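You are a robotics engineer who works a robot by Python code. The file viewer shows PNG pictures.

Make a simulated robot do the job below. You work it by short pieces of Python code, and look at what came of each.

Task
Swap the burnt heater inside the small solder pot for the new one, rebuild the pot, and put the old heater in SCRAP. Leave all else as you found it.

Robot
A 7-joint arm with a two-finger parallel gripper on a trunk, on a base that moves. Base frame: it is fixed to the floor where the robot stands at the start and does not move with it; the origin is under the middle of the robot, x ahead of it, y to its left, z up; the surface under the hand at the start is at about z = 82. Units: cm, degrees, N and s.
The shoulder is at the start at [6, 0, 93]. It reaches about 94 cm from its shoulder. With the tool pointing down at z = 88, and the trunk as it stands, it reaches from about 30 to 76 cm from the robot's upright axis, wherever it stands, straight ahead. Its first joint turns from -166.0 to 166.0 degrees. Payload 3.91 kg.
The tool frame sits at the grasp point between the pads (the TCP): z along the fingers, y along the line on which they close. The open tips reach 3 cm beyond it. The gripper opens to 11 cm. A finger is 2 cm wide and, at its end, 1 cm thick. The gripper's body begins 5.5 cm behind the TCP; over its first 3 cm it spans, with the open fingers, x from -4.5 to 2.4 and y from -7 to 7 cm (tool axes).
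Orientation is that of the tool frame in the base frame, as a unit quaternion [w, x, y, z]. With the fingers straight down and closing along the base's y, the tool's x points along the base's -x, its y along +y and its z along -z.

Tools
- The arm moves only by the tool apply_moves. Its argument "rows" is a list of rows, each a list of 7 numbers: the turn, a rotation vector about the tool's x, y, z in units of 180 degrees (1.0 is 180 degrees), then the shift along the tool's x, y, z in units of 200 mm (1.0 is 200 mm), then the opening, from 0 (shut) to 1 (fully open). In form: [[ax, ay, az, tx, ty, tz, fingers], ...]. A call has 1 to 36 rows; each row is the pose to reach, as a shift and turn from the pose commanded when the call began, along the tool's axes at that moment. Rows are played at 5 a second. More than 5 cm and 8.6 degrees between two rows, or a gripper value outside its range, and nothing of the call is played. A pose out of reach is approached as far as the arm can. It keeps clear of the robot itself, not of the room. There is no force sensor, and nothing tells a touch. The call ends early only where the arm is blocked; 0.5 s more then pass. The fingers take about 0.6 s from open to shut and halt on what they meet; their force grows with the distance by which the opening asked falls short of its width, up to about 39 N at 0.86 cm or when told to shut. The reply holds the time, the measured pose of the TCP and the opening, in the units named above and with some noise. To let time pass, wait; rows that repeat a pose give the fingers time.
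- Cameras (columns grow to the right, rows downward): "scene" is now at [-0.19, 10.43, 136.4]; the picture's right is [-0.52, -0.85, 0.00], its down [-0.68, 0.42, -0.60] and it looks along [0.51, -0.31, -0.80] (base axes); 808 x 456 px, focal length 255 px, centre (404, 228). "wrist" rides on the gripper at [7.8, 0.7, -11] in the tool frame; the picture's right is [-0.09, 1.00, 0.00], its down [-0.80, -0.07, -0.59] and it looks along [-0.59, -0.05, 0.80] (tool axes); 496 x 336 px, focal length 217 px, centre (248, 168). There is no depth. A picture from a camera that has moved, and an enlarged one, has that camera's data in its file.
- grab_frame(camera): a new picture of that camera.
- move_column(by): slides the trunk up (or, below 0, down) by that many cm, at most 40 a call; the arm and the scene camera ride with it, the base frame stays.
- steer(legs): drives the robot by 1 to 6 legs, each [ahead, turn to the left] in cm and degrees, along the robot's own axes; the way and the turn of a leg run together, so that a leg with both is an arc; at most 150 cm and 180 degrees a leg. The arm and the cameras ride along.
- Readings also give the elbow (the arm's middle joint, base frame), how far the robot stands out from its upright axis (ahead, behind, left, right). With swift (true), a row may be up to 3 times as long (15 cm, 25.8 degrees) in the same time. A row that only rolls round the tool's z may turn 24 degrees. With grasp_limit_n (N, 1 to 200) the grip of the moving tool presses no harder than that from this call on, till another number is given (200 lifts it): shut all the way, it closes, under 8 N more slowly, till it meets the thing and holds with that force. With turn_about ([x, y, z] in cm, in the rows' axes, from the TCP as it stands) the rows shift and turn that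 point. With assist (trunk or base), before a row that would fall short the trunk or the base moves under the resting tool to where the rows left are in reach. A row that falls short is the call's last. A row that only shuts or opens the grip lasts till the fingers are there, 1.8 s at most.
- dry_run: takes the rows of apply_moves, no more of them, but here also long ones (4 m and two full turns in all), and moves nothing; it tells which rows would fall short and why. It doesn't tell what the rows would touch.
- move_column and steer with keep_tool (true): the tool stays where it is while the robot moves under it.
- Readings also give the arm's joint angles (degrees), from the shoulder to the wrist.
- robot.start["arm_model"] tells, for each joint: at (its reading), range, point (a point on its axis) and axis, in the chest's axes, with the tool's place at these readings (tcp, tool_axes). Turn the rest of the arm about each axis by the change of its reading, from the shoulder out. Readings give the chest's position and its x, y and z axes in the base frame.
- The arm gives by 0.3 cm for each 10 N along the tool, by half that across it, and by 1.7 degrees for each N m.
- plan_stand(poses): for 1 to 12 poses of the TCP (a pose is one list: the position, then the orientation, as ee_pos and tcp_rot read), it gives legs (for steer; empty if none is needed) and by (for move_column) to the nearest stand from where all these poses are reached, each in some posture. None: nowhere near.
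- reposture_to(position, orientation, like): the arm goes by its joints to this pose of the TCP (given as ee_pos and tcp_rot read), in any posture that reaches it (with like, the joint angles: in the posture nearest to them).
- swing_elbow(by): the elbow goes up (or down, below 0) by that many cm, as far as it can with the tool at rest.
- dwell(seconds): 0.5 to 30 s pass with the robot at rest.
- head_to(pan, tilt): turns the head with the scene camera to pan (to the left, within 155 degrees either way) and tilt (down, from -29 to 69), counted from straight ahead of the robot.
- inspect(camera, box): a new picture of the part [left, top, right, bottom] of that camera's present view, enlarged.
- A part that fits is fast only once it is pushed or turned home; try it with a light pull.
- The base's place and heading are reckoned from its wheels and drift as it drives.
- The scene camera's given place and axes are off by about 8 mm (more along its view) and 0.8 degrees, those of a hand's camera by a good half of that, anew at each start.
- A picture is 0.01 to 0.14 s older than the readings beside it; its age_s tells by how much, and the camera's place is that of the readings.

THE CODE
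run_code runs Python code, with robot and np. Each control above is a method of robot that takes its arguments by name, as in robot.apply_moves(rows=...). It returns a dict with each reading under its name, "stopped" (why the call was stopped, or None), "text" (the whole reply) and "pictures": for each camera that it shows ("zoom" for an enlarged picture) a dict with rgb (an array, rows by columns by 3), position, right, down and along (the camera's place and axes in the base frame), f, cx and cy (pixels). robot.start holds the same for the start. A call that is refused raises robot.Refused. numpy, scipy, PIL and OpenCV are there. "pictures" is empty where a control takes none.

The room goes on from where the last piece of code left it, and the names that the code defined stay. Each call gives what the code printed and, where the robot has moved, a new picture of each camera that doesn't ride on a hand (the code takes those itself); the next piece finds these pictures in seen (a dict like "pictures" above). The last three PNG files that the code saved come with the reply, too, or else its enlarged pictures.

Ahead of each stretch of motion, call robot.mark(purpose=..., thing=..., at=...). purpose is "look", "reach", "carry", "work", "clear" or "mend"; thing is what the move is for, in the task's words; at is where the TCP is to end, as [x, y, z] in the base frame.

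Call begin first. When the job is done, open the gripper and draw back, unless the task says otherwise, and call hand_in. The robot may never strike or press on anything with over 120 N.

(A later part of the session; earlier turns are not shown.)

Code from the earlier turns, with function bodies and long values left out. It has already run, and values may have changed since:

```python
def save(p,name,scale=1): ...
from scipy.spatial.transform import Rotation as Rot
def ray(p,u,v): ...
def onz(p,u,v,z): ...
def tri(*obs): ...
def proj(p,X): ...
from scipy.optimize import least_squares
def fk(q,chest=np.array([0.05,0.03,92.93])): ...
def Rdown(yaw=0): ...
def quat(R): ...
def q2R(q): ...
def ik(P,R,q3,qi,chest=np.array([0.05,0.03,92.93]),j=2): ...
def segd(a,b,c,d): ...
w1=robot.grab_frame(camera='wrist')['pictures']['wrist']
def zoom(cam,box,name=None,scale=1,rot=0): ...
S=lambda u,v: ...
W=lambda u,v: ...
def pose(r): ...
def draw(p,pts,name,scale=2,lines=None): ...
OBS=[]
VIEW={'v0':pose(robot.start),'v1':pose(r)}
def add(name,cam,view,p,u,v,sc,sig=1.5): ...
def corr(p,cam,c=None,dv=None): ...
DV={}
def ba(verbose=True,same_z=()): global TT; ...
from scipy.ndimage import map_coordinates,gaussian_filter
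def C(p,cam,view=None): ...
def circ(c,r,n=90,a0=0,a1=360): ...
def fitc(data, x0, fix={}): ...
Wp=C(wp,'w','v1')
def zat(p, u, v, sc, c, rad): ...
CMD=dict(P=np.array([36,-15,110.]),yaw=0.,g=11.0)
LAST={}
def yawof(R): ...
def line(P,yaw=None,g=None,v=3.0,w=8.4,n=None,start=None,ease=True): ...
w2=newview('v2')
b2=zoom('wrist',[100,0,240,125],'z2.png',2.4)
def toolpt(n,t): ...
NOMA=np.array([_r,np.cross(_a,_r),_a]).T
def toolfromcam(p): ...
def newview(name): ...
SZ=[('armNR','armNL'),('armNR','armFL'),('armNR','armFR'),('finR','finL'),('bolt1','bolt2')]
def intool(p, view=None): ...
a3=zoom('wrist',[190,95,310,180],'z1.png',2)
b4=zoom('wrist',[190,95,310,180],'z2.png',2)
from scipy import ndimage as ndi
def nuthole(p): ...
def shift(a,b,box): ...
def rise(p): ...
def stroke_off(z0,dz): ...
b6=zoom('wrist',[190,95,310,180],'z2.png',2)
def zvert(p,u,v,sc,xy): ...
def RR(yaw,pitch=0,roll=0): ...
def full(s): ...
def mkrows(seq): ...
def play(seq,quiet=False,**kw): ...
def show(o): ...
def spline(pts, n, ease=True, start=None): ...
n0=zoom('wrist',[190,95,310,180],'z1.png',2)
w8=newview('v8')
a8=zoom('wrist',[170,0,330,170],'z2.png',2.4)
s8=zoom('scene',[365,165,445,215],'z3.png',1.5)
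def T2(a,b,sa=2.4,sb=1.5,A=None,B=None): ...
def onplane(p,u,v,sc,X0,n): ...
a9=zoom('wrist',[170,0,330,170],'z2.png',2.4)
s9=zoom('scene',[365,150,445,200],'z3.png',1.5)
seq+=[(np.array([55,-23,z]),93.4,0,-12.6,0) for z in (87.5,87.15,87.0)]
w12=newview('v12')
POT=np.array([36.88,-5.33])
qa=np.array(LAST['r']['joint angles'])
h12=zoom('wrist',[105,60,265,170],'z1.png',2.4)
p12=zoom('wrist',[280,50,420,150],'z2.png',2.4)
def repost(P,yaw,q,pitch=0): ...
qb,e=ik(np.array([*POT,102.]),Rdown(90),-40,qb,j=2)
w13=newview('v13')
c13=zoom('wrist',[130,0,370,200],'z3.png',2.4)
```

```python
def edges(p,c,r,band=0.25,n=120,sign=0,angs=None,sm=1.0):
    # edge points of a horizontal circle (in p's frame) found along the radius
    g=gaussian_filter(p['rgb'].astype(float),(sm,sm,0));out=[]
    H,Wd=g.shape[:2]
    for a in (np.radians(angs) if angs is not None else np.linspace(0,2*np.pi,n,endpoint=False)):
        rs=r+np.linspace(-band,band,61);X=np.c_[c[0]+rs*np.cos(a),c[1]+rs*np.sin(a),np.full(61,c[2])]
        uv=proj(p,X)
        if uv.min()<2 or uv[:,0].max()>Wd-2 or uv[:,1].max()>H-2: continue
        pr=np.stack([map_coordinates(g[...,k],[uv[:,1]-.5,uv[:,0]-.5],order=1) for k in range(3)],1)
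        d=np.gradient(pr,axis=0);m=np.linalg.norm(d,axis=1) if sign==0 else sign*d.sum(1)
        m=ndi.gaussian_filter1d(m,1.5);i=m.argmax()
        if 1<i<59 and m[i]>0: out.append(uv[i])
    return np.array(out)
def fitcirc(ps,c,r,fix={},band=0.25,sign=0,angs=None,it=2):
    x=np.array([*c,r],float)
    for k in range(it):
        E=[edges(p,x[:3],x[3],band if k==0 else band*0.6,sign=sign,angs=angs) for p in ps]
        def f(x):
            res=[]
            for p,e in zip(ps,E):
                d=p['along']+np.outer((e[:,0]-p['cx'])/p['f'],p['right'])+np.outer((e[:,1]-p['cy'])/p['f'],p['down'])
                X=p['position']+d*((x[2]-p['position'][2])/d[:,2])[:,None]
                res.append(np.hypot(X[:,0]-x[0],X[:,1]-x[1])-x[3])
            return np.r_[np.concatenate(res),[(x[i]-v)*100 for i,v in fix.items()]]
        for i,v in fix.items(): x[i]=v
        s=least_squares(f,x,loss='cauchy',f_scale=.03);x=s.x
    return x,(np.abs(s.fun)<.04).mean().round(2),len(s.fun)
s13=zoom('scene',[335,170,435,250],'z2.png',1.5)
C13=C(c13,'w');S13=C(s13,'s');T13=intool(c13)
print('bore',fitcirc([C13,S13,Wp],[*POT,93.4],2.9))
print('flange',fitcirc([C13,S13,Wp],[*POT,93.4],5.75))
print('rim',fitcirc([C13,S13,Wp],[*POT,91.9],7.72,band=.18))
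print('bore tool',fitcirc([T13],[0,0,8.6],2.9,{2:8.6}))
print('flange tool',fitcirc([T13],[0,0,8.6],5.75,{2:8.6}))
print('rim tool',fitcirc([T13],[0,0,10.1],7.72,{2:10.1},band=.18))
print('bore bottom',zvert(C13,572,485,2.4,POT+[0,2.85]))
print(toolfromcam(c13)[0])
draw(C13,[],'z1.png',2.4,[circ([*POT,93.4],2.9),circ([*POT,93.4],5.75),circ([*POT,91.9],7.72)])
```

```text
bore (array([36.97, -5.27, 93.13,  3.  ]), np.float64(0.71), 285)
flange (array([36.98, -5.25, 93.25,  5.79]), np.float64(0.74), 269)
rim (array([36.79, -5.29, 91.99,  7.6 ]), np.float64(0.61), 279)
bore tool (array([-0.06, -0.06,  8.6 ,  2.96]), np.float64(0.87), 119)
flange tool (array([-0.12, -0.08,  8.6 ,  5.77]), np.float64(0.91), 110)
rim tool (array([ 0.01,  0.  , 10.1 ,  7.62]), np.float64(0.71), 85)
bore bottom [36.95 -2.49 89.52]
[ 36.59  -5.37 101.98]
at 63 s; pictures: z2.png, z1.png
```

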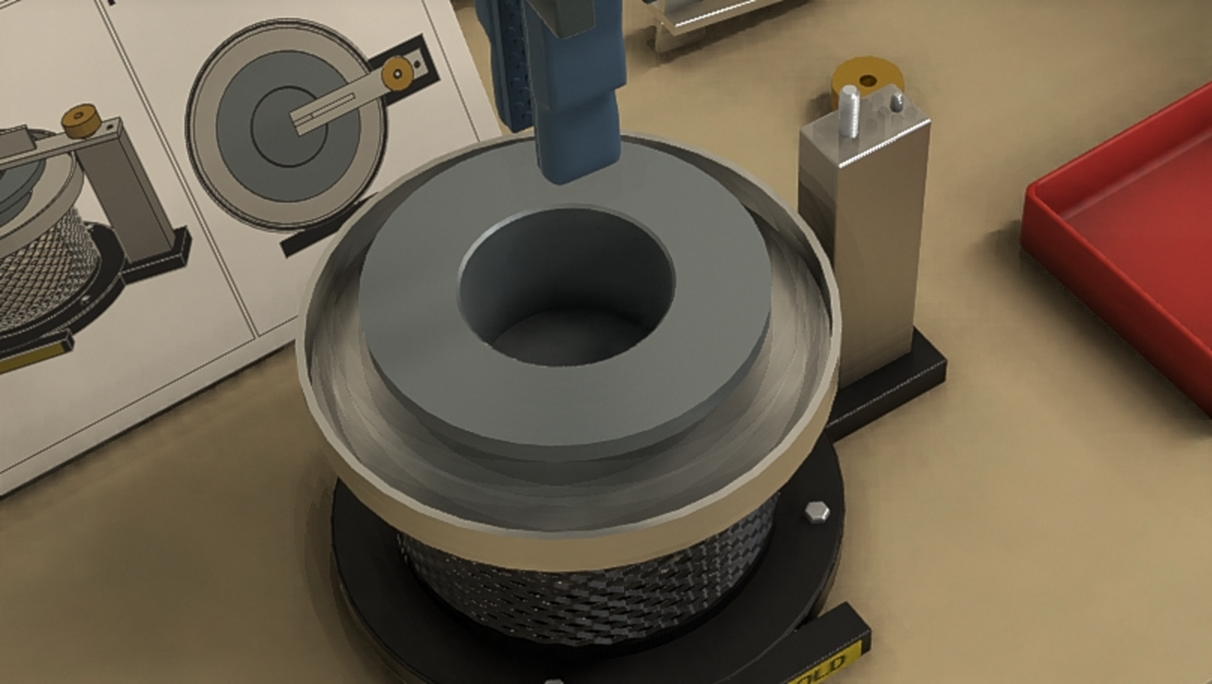

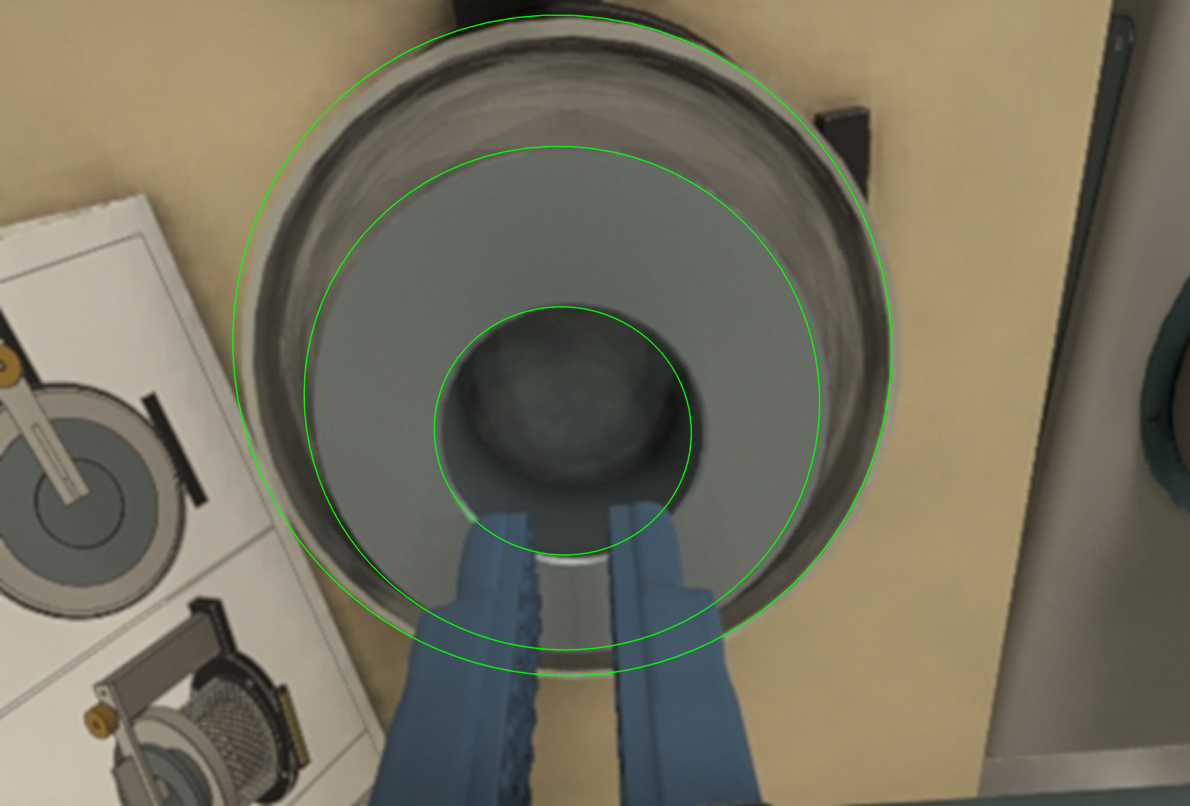

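```python
CUP0=np.array([36.94,-5.26])
play(line([*CUP0,94.3],g=2.0,n=5),quiet=True)
play([(CMD['P'],90,5.0)])
c14=zoom('wrist',[110,0,390,210])
robot.mark(purpose='carry',thing='cup of the solder pot',at=[29,26,88])
play(spline([(*CUP0,96.5,90,5.0)],4))
c15=zoom('wrist',[110,0,390,210],'z1.png',2.2)
s15=zoom('scene',[335,170,435,250],'z2.png',1.5)
```

```text
t 69.7 pos [36.87 -5.21 94.42] d [-0.07  0.05  0.12] drot(tool) [-0.16  0.    0.16] w 3.95 q [-36.5, -7.5, -42.7, 129.2, -6.1, 56.7, -92.5] elbow [5.89, -3.45, 131.07] col -37.5
t 70.9 pos [36.93 -5.25 96.2 ] d [-0.01  0.01 -0.3 ] drot(tool) [-0.24 -0.08  0.16] w 3.96 q [-36.3, -9.3, -41.6, 127.0, -7.1, 60.4, -91.4] elbow [4.91, -4.09, 131.15] col -37.5
at 71 s; pictures: scene, z1.png, z2.png
```

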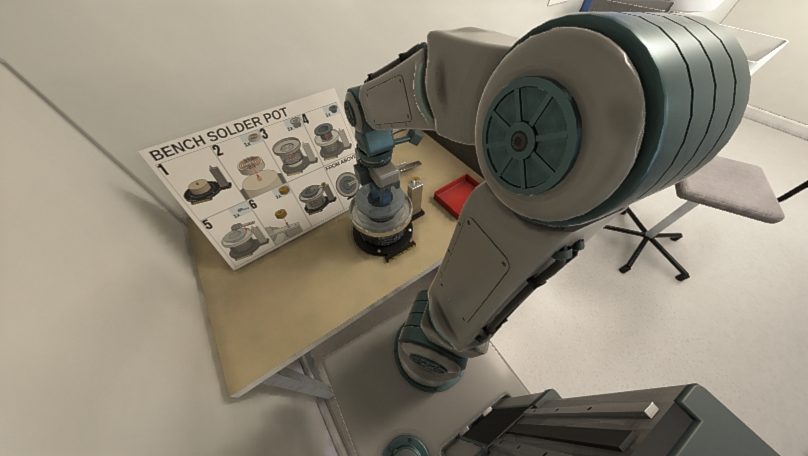

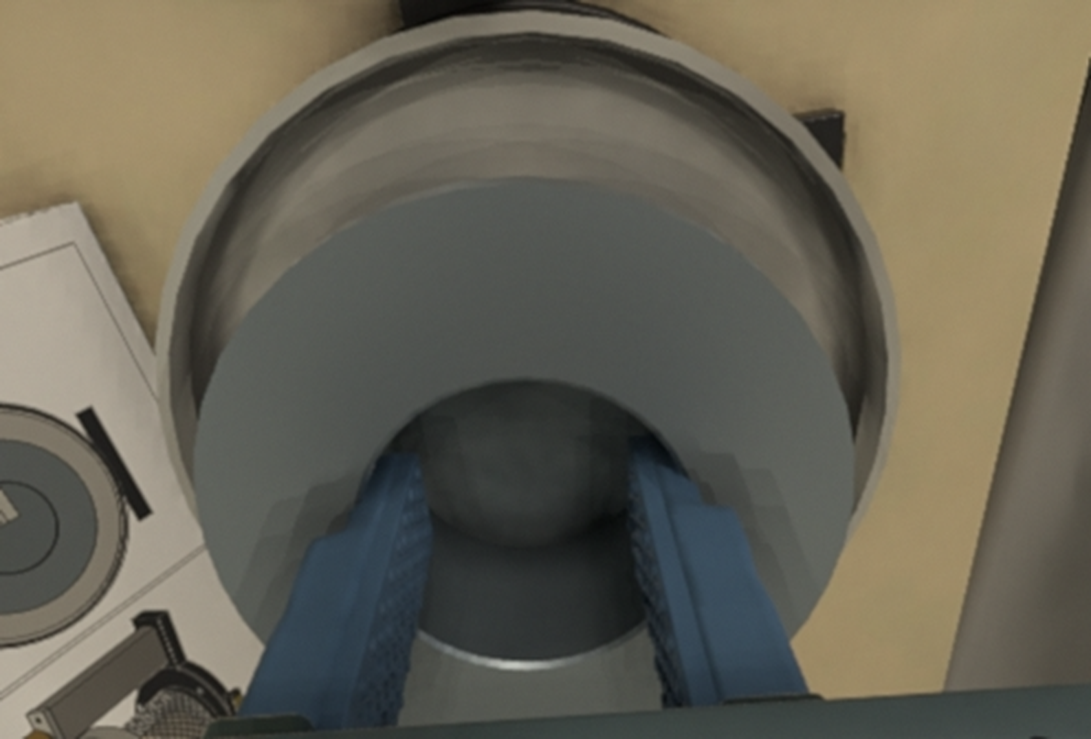

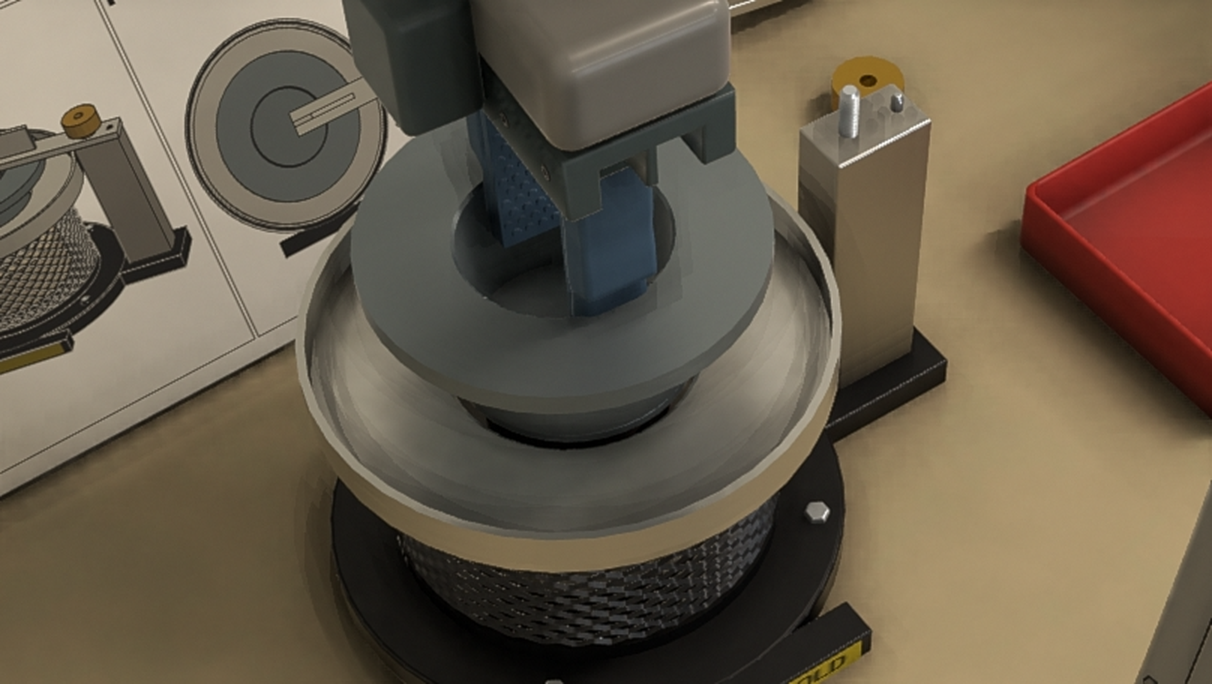

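```python
for c in (c14,c15):
    print('flange tool',fitcirc([intool(c)],[0,0,1.0],5.77,{3:5.77},band=.3,angs=np.arange(-100,101,3)),'bore',fitcirc([intool(c)],[0,0,1.0],2.96,{3:2.96},angs=np.r_[np.arange(-60,61,3),np.arange(150,211,3)]))
play(spline([(*CUP0,100.5,90,5.0),(36.2,-2,102.3,90,5.0),(32,13,101,90,5.0),(29.3,24.5,96,90,5.0),(29,26,92,90,5.0)],17))
c16=zoom('wrist',[110,0,390,210],'z1.png',2.2)
S=C(robot.grab_frame(camera='scene')['pictures']['scene'],'s');u,v=proj(S,[29,26,88]);s16=zoom('scene',[u-55,v-40,u+55,v+40],'z2.png',1.5)
s17=zoom('scene',[335,170,435,250],'z3.png',1.5)
```

```text
flange tool (array([ 0.05, -0.01,  1.05,  5.77]), np.float64(0.76), 63) bore (array([0.05, 0.02, 1.08, 2.96]), np.float64(1.0), 63)
flange tool (array([-0.01, -0.01,  1.05,  5.77]), np.float64(0.73), 63) bore (array([0.04, 0.02, 1.09, 2.96]), np.float64(0.98), 63)
t 77.2 pos [28.95 26.09 91.69] d [-0.05  0.09 -0.31] drot(tool) [-0.24 -0.08 -0.  ] w 3.97 q [-50.6, 1.7, -2.1, 126.4, 0.2, 52.0, -41.5] elbow [9.25, 3.79, 130.72] col -37.5
at 78 s; pictures: scene, z1.png, z2.png, z3.png
```

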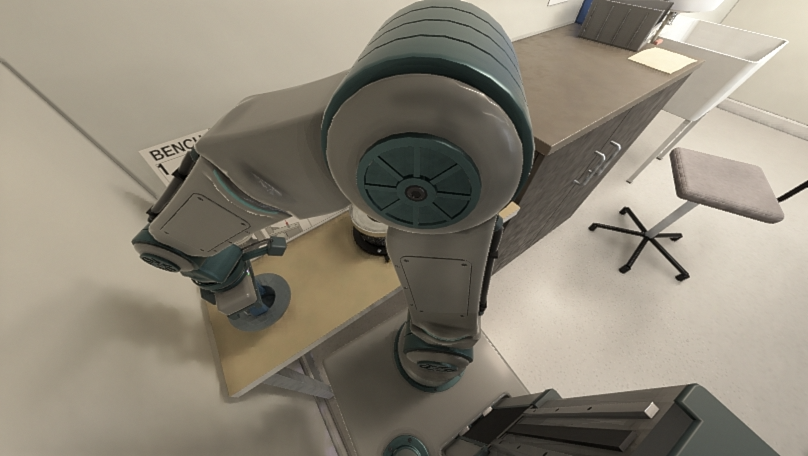

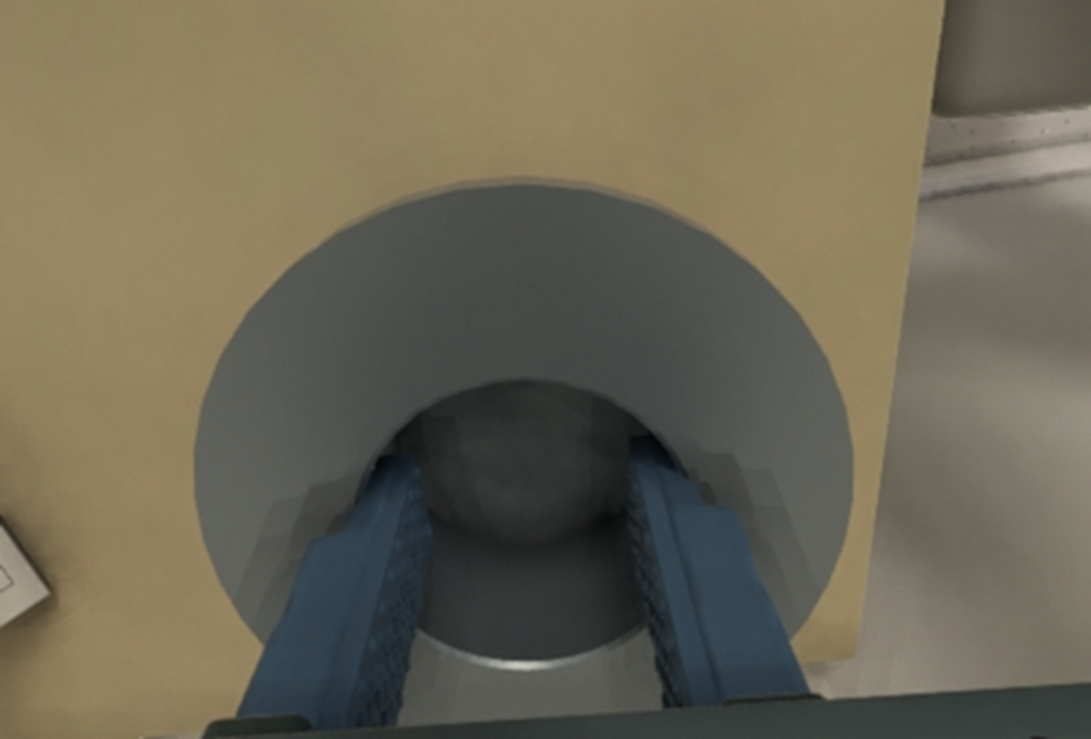

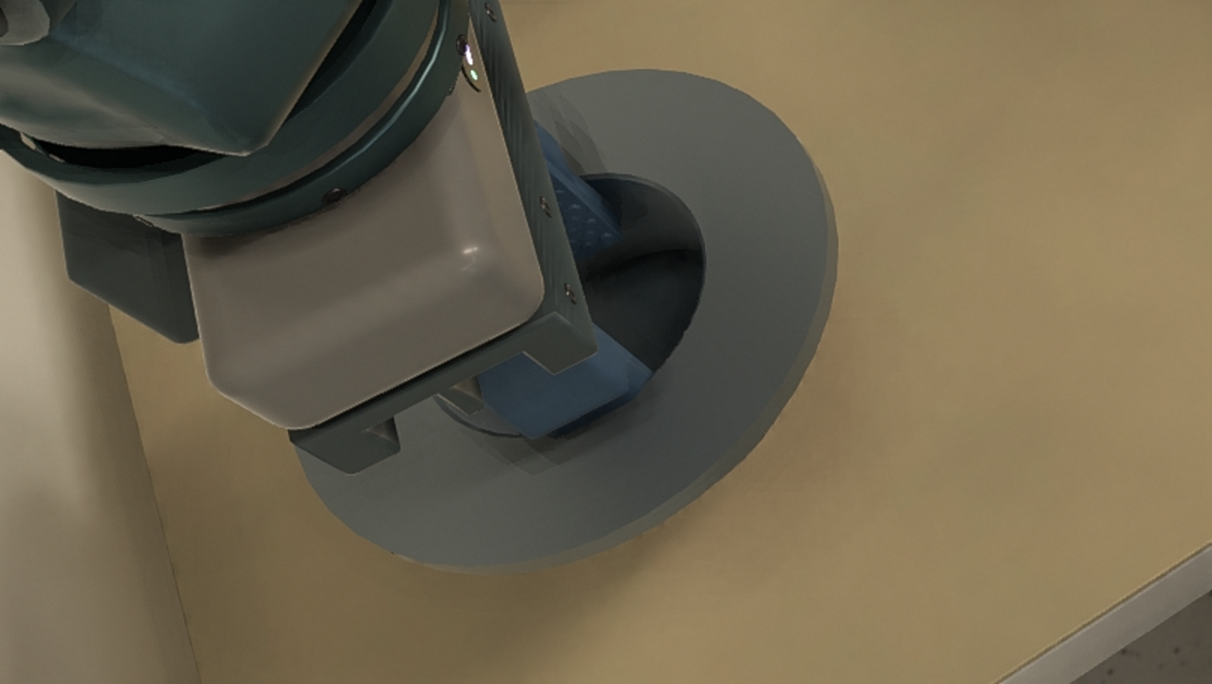

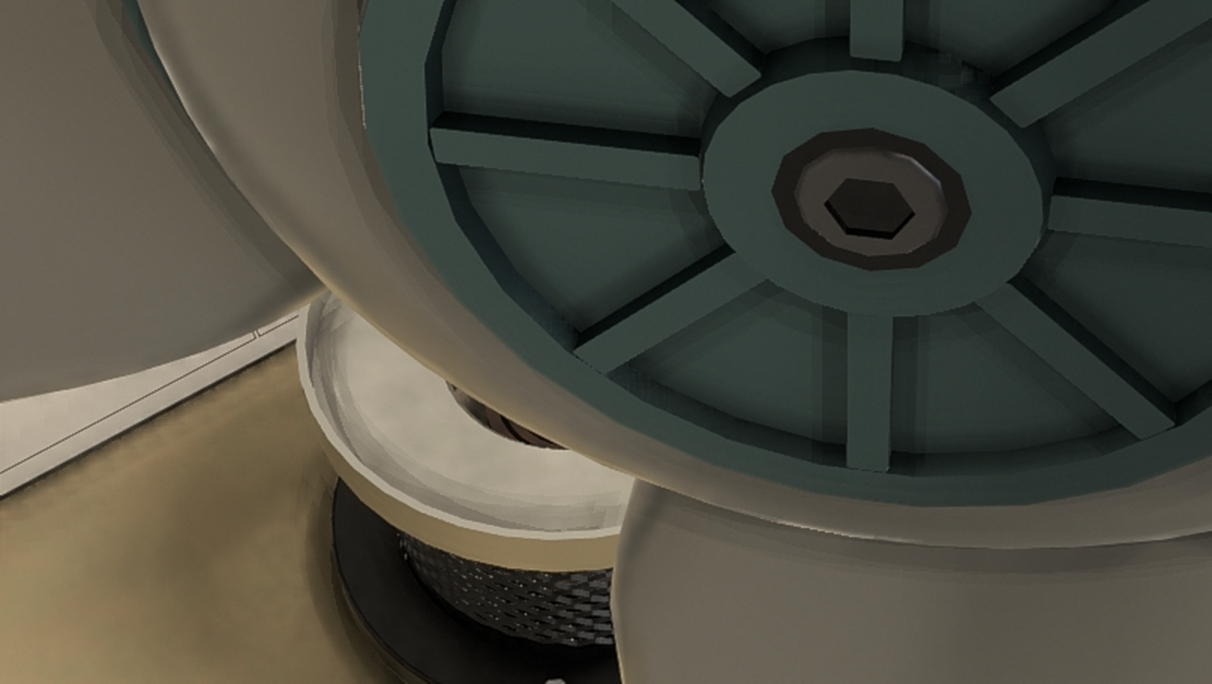

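```python
play([(np.array([29,26,z]),90,5.0) for z in (90.6,89.4,88.6,88.1,87.8,87.6)])
c17=zoom('wrist',[110,0,390,210],'z1.png',2.2)
print('bore',fitcirc([intool(c17)],[0,0,1.0],2.96,{3:2.96},angs=np.r_[np.arange(-60,61,3),np.arange(150,211,3)]),toolfromcam(c17)[0])
print(fk(np.array(LAST['r']['joint angles']),np.array(LAST['r']['chest position']))[0])
s18=zoom('scene',[u-55,v-40,u+55,v+40],'z2.png',1.5)
```

```text
t 81.8 pos [29.05 26.05 88.02] d [0.05 0.05 0.42] drot(tool) [-0.16  0.    0.16] w 3.97 q [-50.1, 5.4, -1.8, 129.5, 0.4, 45.2, -41.9] elbow [10.56, 5.67, 130.23] col -37.5
bore (array([0.04, 0.01, 1.09, 2.96]), np.float64(0.97), 63) [28.74 26.04 88.12]
[28.99 26.03 88.03]
at 82 s; pictures: scene, z1.png, z2.png
```

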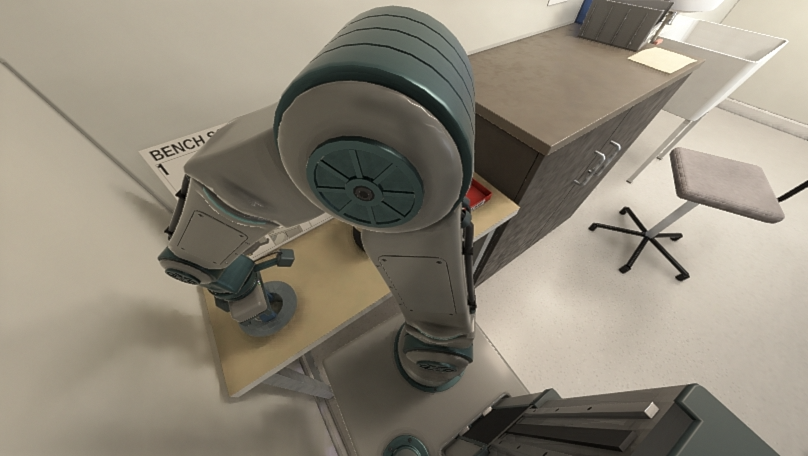

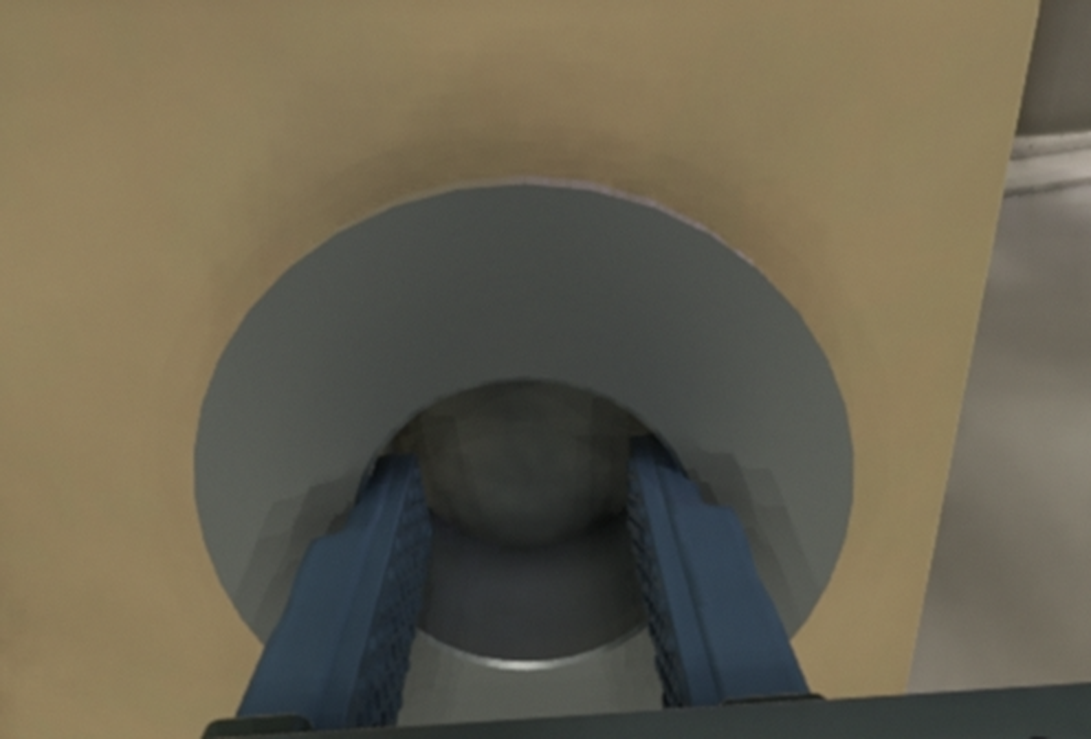

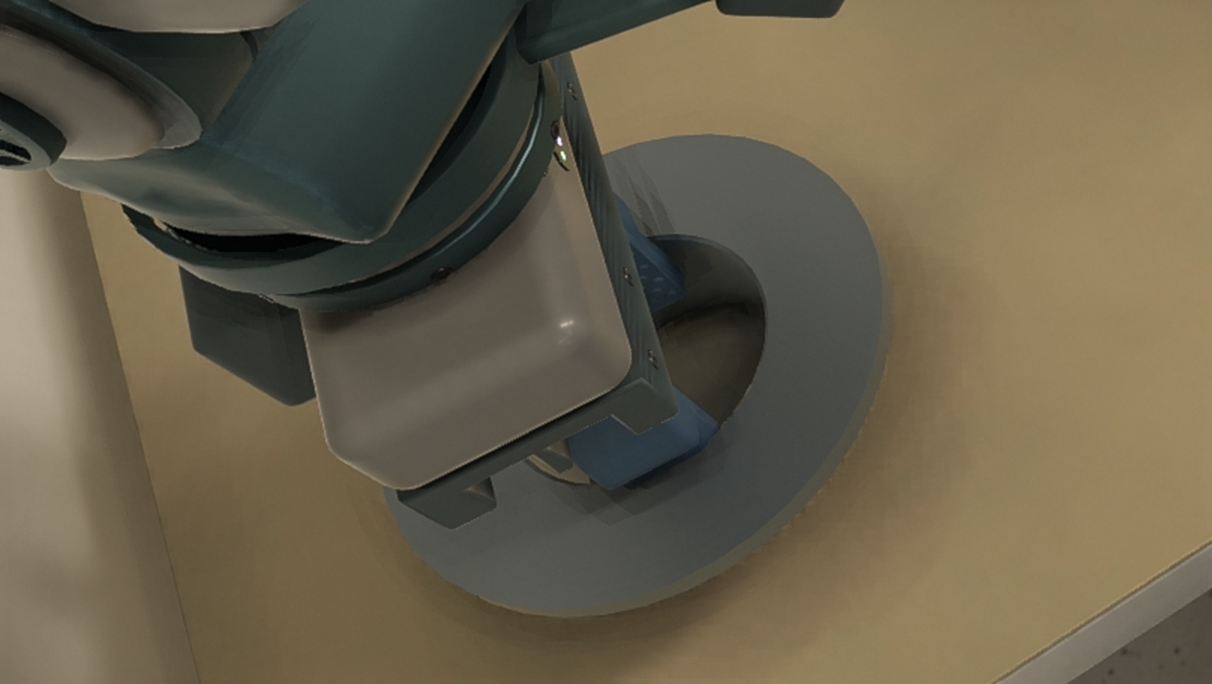

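```python
robot.mark(purpose='clear',thing='cup of the solder pot',at=[29,26,93])
play([(np.array([29,26,87.95]),90,5.0),(np.array([29,26,87.95]),90,2.4)],quiet=True)
c18=zoom('wrist',[110,0,390,210])
print('bore',fitcirc([intool(c18)],[0,0,1.0],2.96,{3:2.96},angs=np.r_[np.arange(-60,61,3),np.arange(150,211,3)]))
robot.mark(purpose='reach',thing='mesh shroud of the solder pot',at=[*POT,92])
play(spline([(29,26,92,90,2.4),(31.5,15,98.5,90,2.4),(36.2,-2.5,100,90,2.4),(*POT,99.0,90,2.4)],13))
c19=zoom('wrist',[110,0,390,210],'z1.png',2.4)
s19=zoom('scene',[335,170,435,250],'z2.png',1.5)
for p,P,y in [(w1,(36,-15,110),0),(w2,(37.5,-15.04,102),-160),(a3,(37.5,-14.94,97.75),-182),(b4,(37.5,-14.94,97.78),-2),(b6,(37.5,-14.94,98.41),140),(n0,(48,-23,85.6),93.4),(w8,(37.1,-9.7,102),93.4),(a9,(37.1,-9.7,102.5),93.4),(w12,(49,-17,104),93.4),(w13,(*POT,102),90),(c18,(29,26,87.95),90),(c19,(*POT,99),90)]:
    R=Rdown(y);A=np.array([p['right'],p['down'],p['along']]).T
    print(y,(R.T@(p['position']-P)).round(2),np.degrees(Rot.from_matrix(R.T@A@NOMA.T).as_rotvec()))
```

```text
bore (array([-0.03, -0.38,  0.9 ,  2.96]), np.float64(0.86), 59)
t 86.4 pos [36.69 -5.47 99.16] d [-0.19 -0.14  0.16] drot(tool) [-0.24 -0.08 -0.  ] w 2.47 q [-33.2, -11.2, -37.8, 123.8, -7.5, 65.4, -91.0] elbow [3.65, -4.21, 131.12] col -37.5
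0 [  7.86   0.63 -10.94] [-0.11  0.11  0.05]
-160 [  7.7    0.49 -11.  ] [-0.34  0.08  0.02]
-182 [  7.7    0.69 -11.  ] [-0.09 -0.23  0.25]
-2 [  7.96   0.72 -10.97] [-0.06 -0.27 -0.25]
140 [  7.78   0.76 -10.99] [-0.13 -0.   -0.  ]
93.4 [  7.85   0.72 -10.99] [-0.13 -0.12 -0.16]
93.4 [  7.66   0.94 -10.94] [0.15 0.1  0.11]
93.4 [  7.82   0.83 -11.14] [ 0.07  0.07 -0.03]
93.4 [  7.89   0.73 -11.02] [-0.03 -0.1   0.33]
90 [  7.91   0.88 -10.87] [-0.05 -0.24 -0.05]
90 [  7.88   0.76 -11.01] [-0.24  0.05  0.16]
90 [  7.83   0.85 -11.16] [-0.25 -0.2   0.09]
at 86 s; pictures: scene, z1.png, z2.png
```

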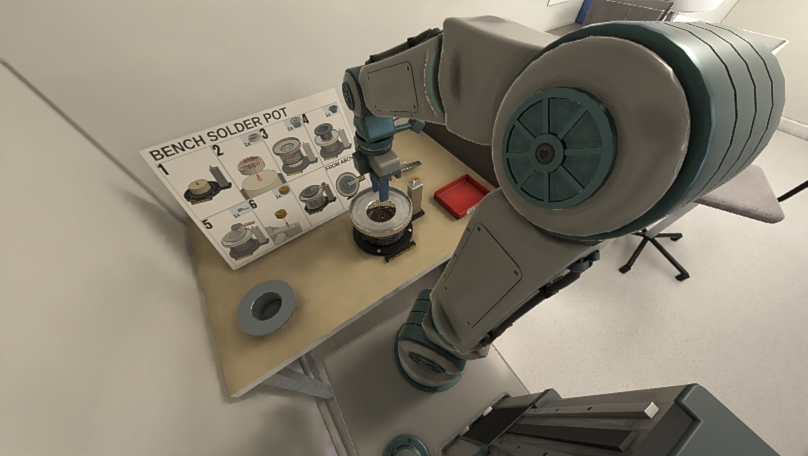

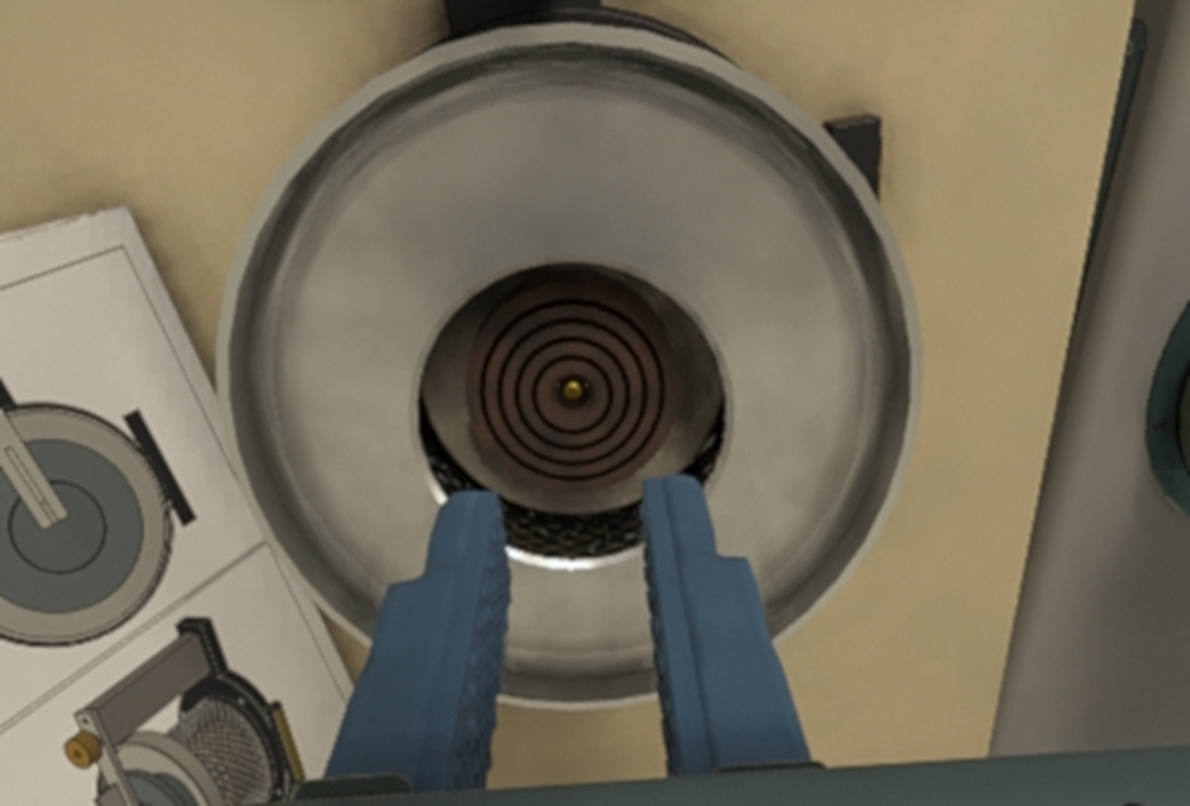

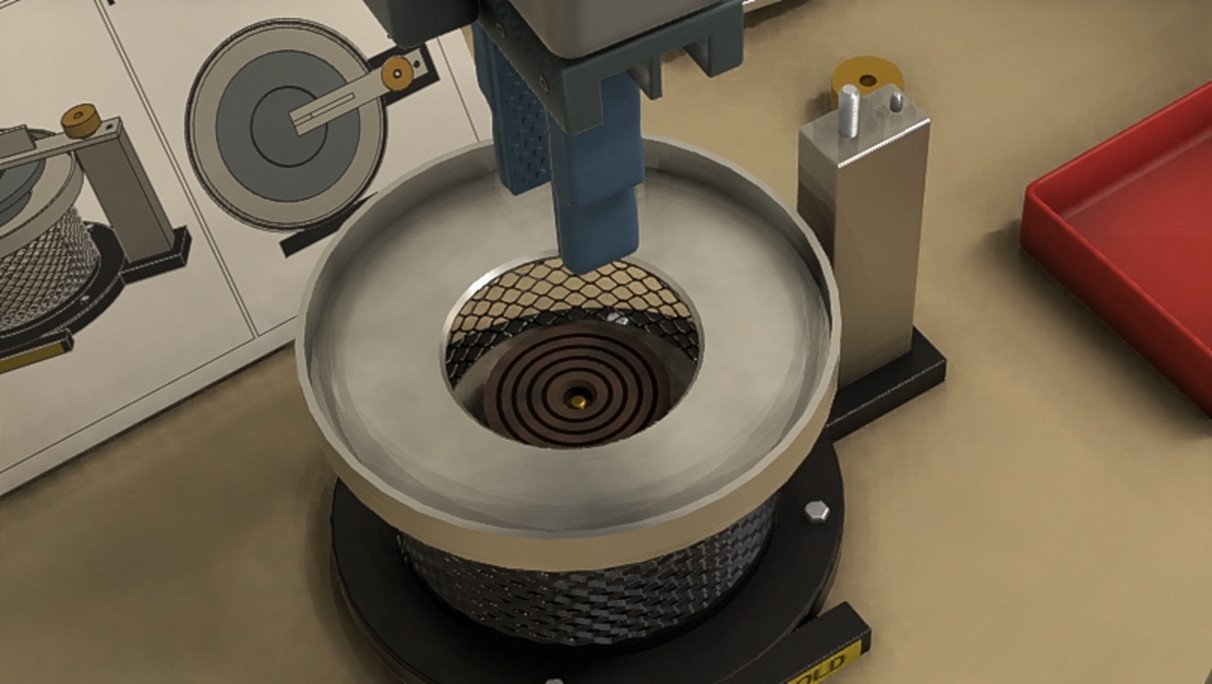

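```python
NOMP=np.array([7.82,0.73,-11.0]);NOMA=Rot.from_rotvec(np.radians([-0.1,-0.05,0.04])).as_matrix()@NOMA
def withpose(p,P,R):
    A=R@NOMA;q=dict(p);q.update(position=np.array(P,float)+R@NOMP,right=A[:,0],down=A[:,1],along=A[:,2]);return q
VIEW.update(v1=(np.array([36,-15,110.]),Rdown(0)),v2=(np.array([37.5,-15.04,102]),Rdown(-160)),v0=(np.array([36.85,18.38,107.77]),Rdown(0)),
  v3=(np.array([37.5,-14.94,97.75]),Rdown(-182)),v8=(np.array([37.1,-9.7,102]),Rdown(93.4)),v12=(np.array([49,-17,104.]),Rdown(93.4)),v19=(np.array([*POT,99.]),Rdown(90)))
add('nut','w','v3',a3,451,409,2,3);add('dowel','w','v3',a3,642,286,2,4);add('armFR','w','v3',a3,709,175,2,4)
add('bolt2','w','v8',a8,748,315,2.4,2);add('stud','w','v8',a8,533,220,2.4,3);add('shBR','w','v8',a8,131,376,2.4,4)
add('stud','s','v8',s8,721,209,1.5,3);add('stud','w','v12',p12,727,602,2.4,4)
add('foot','w','v12',p12,563,94,2.4,3);add('postNR','w','v12',p12,793,359,2.4,3);add('postNR','s','v8',s9,851,465,1.5,2)
add('postFL','w','v12',p12,577,630,2.4,4);add('postFL','s','v8',s9,643,480,1.5,2)
add('bolt3','w','v12',p12,94,599,2.4,2);add('bolt3','w','v2',b2,846,115,2.4,2)
add('heater','w','v12',h12,300,329,2.4,3);add('shBR','w','v12',h12,1032,455,2.4,5)
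add('pin','w','v19',c19,573,389,2.4,2);add('pin','s','v19',s19,578,402,1.5,2);add('shBR','w','v19',c19,127,207,2.4,4)
add('oldH','w','v19',c19,573,389.5,2.4,3);add('oldH','s','v19',s19,577,392,1.5,3)
for i,o in enumerate(OBS):
    if o[1]=='w': OBS[i]=o[:3]+(withpose(o[3],*VIEW[o[2]]),)+o[4:]
ba(same_z=SZ+[('postNR','postFL'),('bolt2','bolt3')])
print({k:np.r_[v[:3],np.degrees(v[3:])].round(2) for k,v in DV.items()})
def W_(p,P=None,R=None):
    P=CMD['P'] if P is None else P;R=RR(CMD['yaw'],CMD['pitch'],CMD['roll']) if R is None else R
    return corr(withpose(p,P,R),'w')
C19=W_(c19);S19=C(s19,'s')
print('hole',fitcirc([C19,S19],[*POT,90.6],3.75,band=.35))
print('rim',fitcirc([C19,S19],[*POT,91.9],7.7,band=.15))
print('ring',fitcirc([C19,S19],[*POT,88.4],2.4,band=.15))
draw(C19,[],'z1.png',2.4,[circ([*POT,90.6],3.75),circ([*POT,88.4],2.85),circ([*POT,91.9],7.7)])
```

```text
s [-0.49 -0.58 -2.84] [-0.25  0.09 -0.29] +- [0.17 0.2  0.16] [0.18 0.15 0.12]
w [0.1  0.01 0.59] [-0.1   0.3   0.05] +- [0.02 0.04 0.07] [0.12 0.09 0.08]
tool [ 0.98  5.55  3.    2.34 -6.39  4.55  2.5 ]
armFL [37.89 -5.56 94.23] [0.04 0.04 0.08]
armFR [ 38.6  -17.35  94.23] [0.03 0.03 0.08]
armNL [35.94 -5.68 94.24] [0.04 0.04 0.08]
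armNR [ 36.68 -17.45  94.24] [0.03 0.03 0.07]
bolt1 [30.99 -0.85 83.44] [0.08 0.08 0.14]
bolt2 [ 32.55 -11.09  83.44] [0.05 0.05 0.13]
bolt3 [42.74 -9.52 83.44] [0.04 0.05 0.14]
dowel [ 37.6  -16.75  94.24] [0.03 0.03 0.08]
finL [36.86 -7.23 96.12] [0.04 0.04 0.07]
finR [ 37.1  -10.98  96.12] [0.03 0.03 0.07]
foot [ 35.72 -18.16  83.13] [0.05 0.05 0.13]
heater [ 63.46 -13.6   84.42] [0.13 0.07 0.2 ]
nut [ 37.51 -14.96  95.84] [0.03 0.03 0.07]
oldH [36.98 -5.28 88.33] [0.08 0.07 0.17]
pC6 [53.   21.79 94.33] [0.11 0.12 0.13]
pFootA [53.06 -8.02 88.84] [0.14 0.06 0.19]
pHole6 [48.44 14.61 85.19] [0.09 0.1  0.14]
pL56 [46.48 21.1  83.04] [0.1  0.11 0.15]
pL67 [47.53 11.07 83.11] [0.09 0.09 0.15]
pNut6 [50.6  16.5  89.28] [0.1  0.1  0.13]
pNutA [52.52 -6.72 88.11] [0.11 0.05 0.16]
peg [ 71.96 -38.14  82.83] [0.71 0.58 0.54]
pin [36.96 -5.2  87.96] [0.07 0.06 0.14]
postFL [ 38.35 -13.82  93.74] [0.05 0.04 0.08]
postNR [ 36.68 -17.31  93.74] [0.04 0.04 0.08]
shBL [45.27 32.08 81.82] [0.64 0.43 1.09]
shBR [49.44 -9.78 82.68] [0.09 0.07 0.2 ]
stud [ 37.52 -14.98  95.45] [0.04 0.04 0.09]
rms 0.3470506607953166 []
{'v0': array([ 0.  , -0.01,  0.  , -0.04, -0.  , -0.01]), 'v1': array([-0.04,  0.  , -0.  ,  0.01,  0.06,  0.05]), 'v2': array([ 0.  , -0.  , -0.  , -0.02, -0.01, -0.02]), 'v12': array([ 0.03,  0.05,  0.  ,  0.09, -0.04, -0.07]), 'v19': array([-0.01, -0.01, -0.  , -0.02,  0.01, -0.  ]), 'v3': array([-0.  , -0.03,  0.  , -0.03,  0.01,  0.01]), 'v8': array([ 0.02,  0.  ,  0.  ,  0.02, -0.05, -0.  ])}
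hole (array([37.  , -5.13, 90.42,  3.66]), np.float64(0.69), 219)
rim (array([36.87, -5.33, 91.84,  7.63]), np.float64(0.75), 168)
ring (array([36.93, -5.25, 88.43,  2.32]), np.float64(0.71), 198)
at 86 s; pictures: z1.png
```

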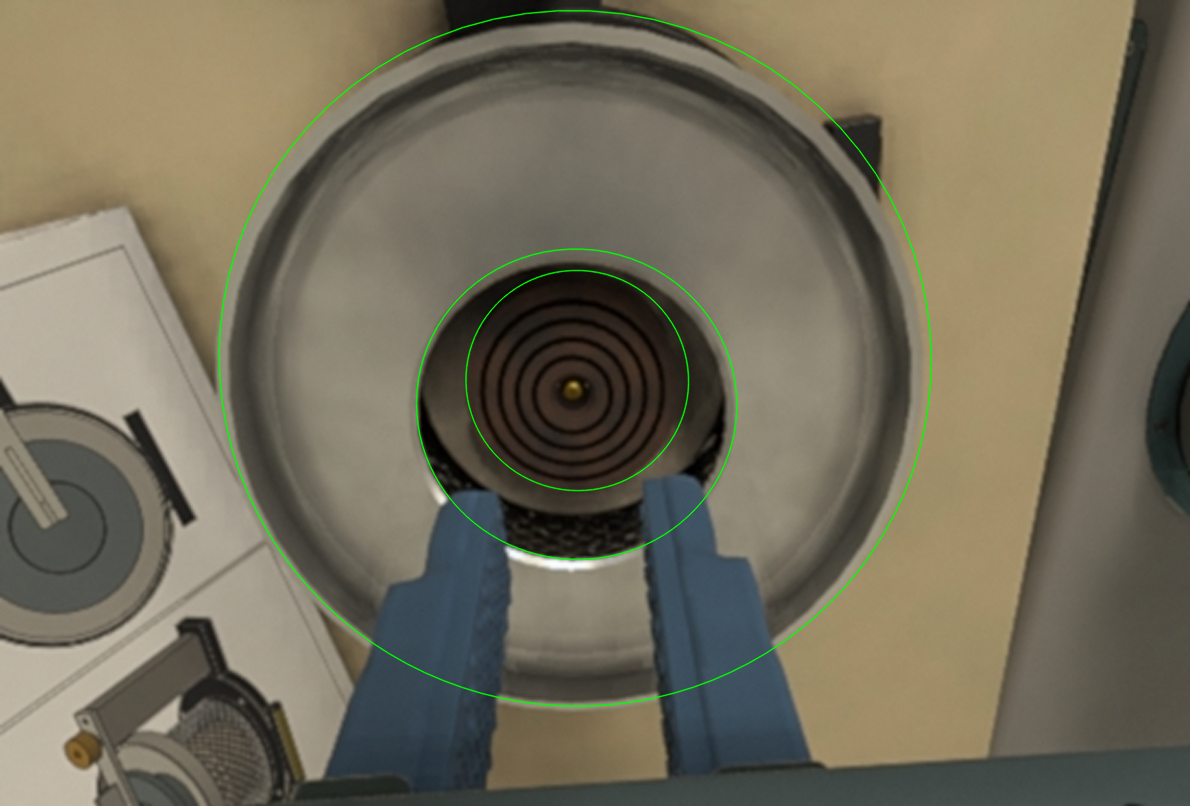

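```python
POT=np.array([36.95,-5.24])
play(line([*POT,91.8],g=4.0,n=5),quiet=True)
play([(CMD['P'],90,6.5)])
c20=zoom('wrist',[70,0,430,230])
robot.mark(purpose='carry',thing='mesh shroud of the solder pot',at=[35.5,13,90.8])
play(spline([(*POT,94.0,90,6.5)],4))
c21=zoom('wrist',[70,0,430,230],'z1.png',2.4)
s21=zoom('scene',[325,170,445,265],'z2.png',1.5)
```

```text
t 93.0 pos [36.96 -5.27 91.83] d [ 0.01 -0.03  0.03] drot(tool) [-0.08  0.08 -0.  ] w 5.57 q [-32.5, -4.2, -40.4, 131.7, -3.6, 51.6, -95.6] elbow [7.49, -1.92, 130.89] col -37.5
t 94.3 pos [36.89 -5.11 93.83] d [-0.06  0.13 -0.17] drot(tool) [-0.08  0.08 -0.  ] w 5.57 q [-32.5, -6.5, -39.3, 129.7, -5.2, 55.5, -93.7] elbow [6.05, -2.79, 131.32] col -37.5
at 95 s; pictures: scene, z1.png, z2.png
```

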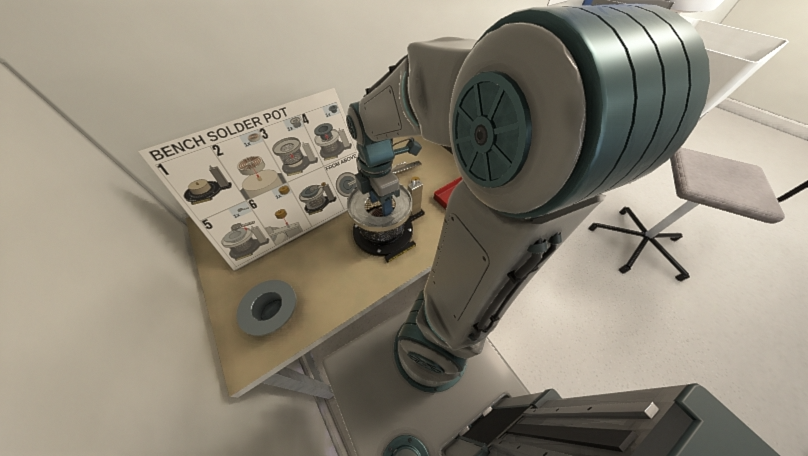

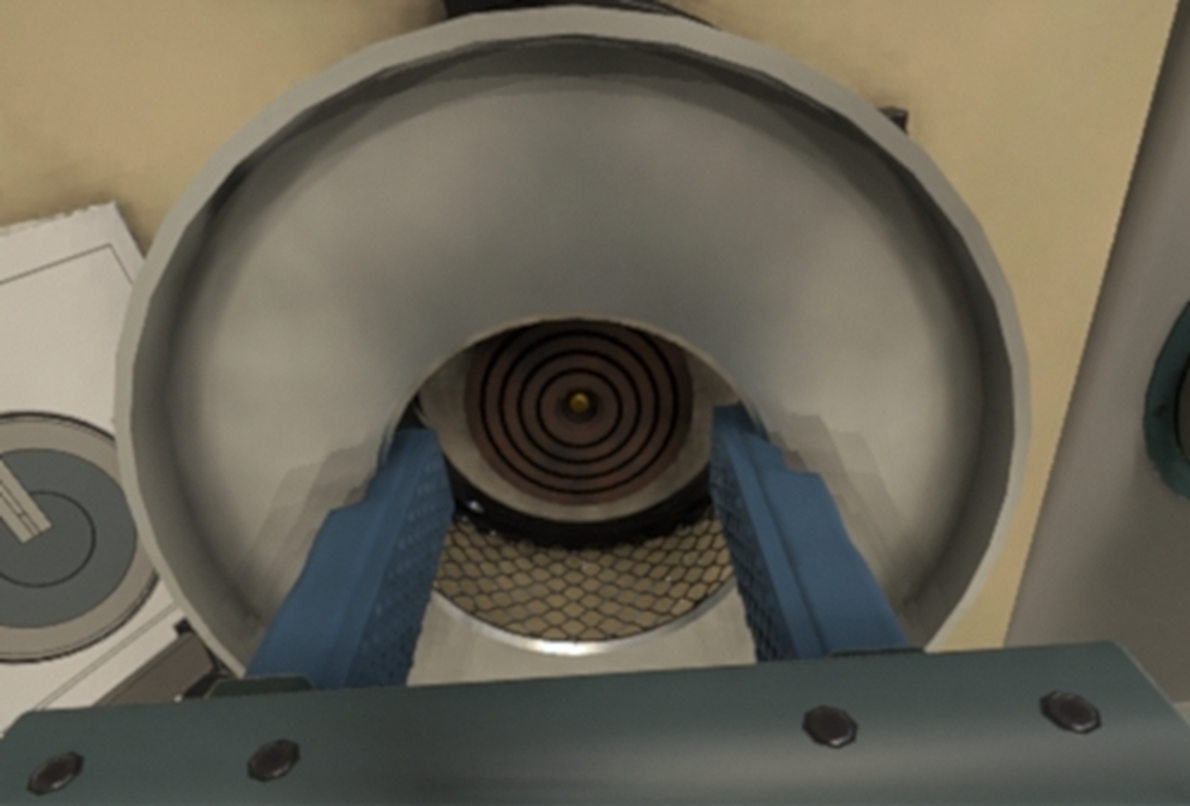

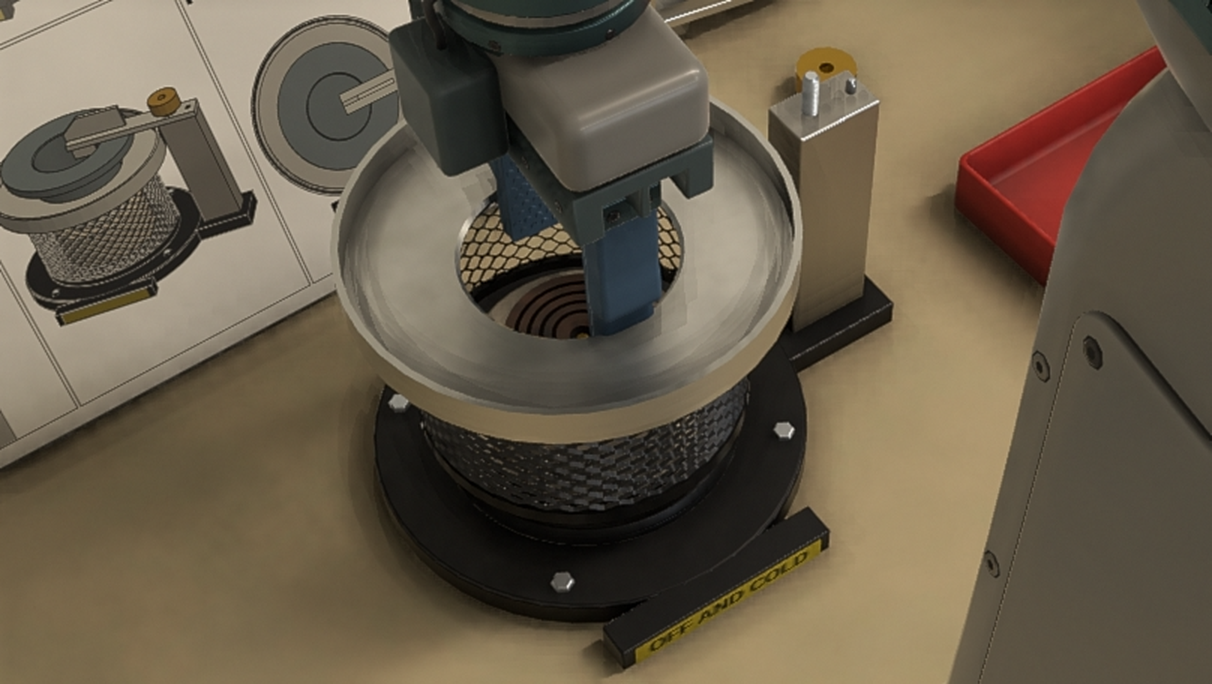

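```python
def shfit(c):
    T=intool(c)
    return fitcirc([T],[0,0,-0.05],7.45,{3:7.42},band=.15,angs=np.arange(-105,106,3),sign=1), fitcirc([T],[0,0,1.4],3.66,{3:3.66},band=.3,angs=np.r_[np.arange(-60,61,3),np.arange(145,216,3)])
print(shfit(c20));print(shfit(c21))
SHP=np.array([35.5,12.8])
seq=spline([(*POT,98.5,90,6.5),(36.8,-3,100.2,90,6.5),(35.8,9,99.5,90,6.5),(*SHP,95.5,90,6.5),(*SHP,92,90,6.5)],16)
seq+=[(np.array([*SHP,z]),90,6.5) for z in (91.3,90.9,90.65)]
play(seq)
c22=zoom('wrist',[70,0,430,230],'z1.png',2);print(shfit(c22))
print(fk(np.array(LAST['r']['joint angles']),np.array(LAST['r']['chest position']))[0])
s22=zoom('scene',[250,170,430,300],'z2.png',1.5)
```

```text
((array([-0.05, -0.01, -0.13,  7.42]), np.float64(1.0), 72), (array([-0.08, -0.01,  1.26,  3.66]), np.float64(1.0), 66))
((array([-0.05, -0.02, -0.12,  7.42]), np.float64(1.0), 72), (array([-0.08, -0.01,  1.26,  3.66]), np.float64(0.98), 66))
t 101.0 pos [35.58 12.79 90.59] d [ 0.08 -0.01 -0.06] drot(tool) [-0.08  0.08 -0.  ] w 5.57 q [-43.1, -1.1, -19.3, 131.7, -0.5, 49.4, -65.9] elbow [8.77, 1.14, 130.97] col -37.5
((array([-0.05, -0.01, -0.13,  7.42]), np.float64(1.0), 72), (array([-0.08, -0.02,  1.29,  3.66]), np.float64(0.92), 66))
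[35.38 12.87 90.68]
at 102 s; pictures: scene, z1.png, z2.png
```

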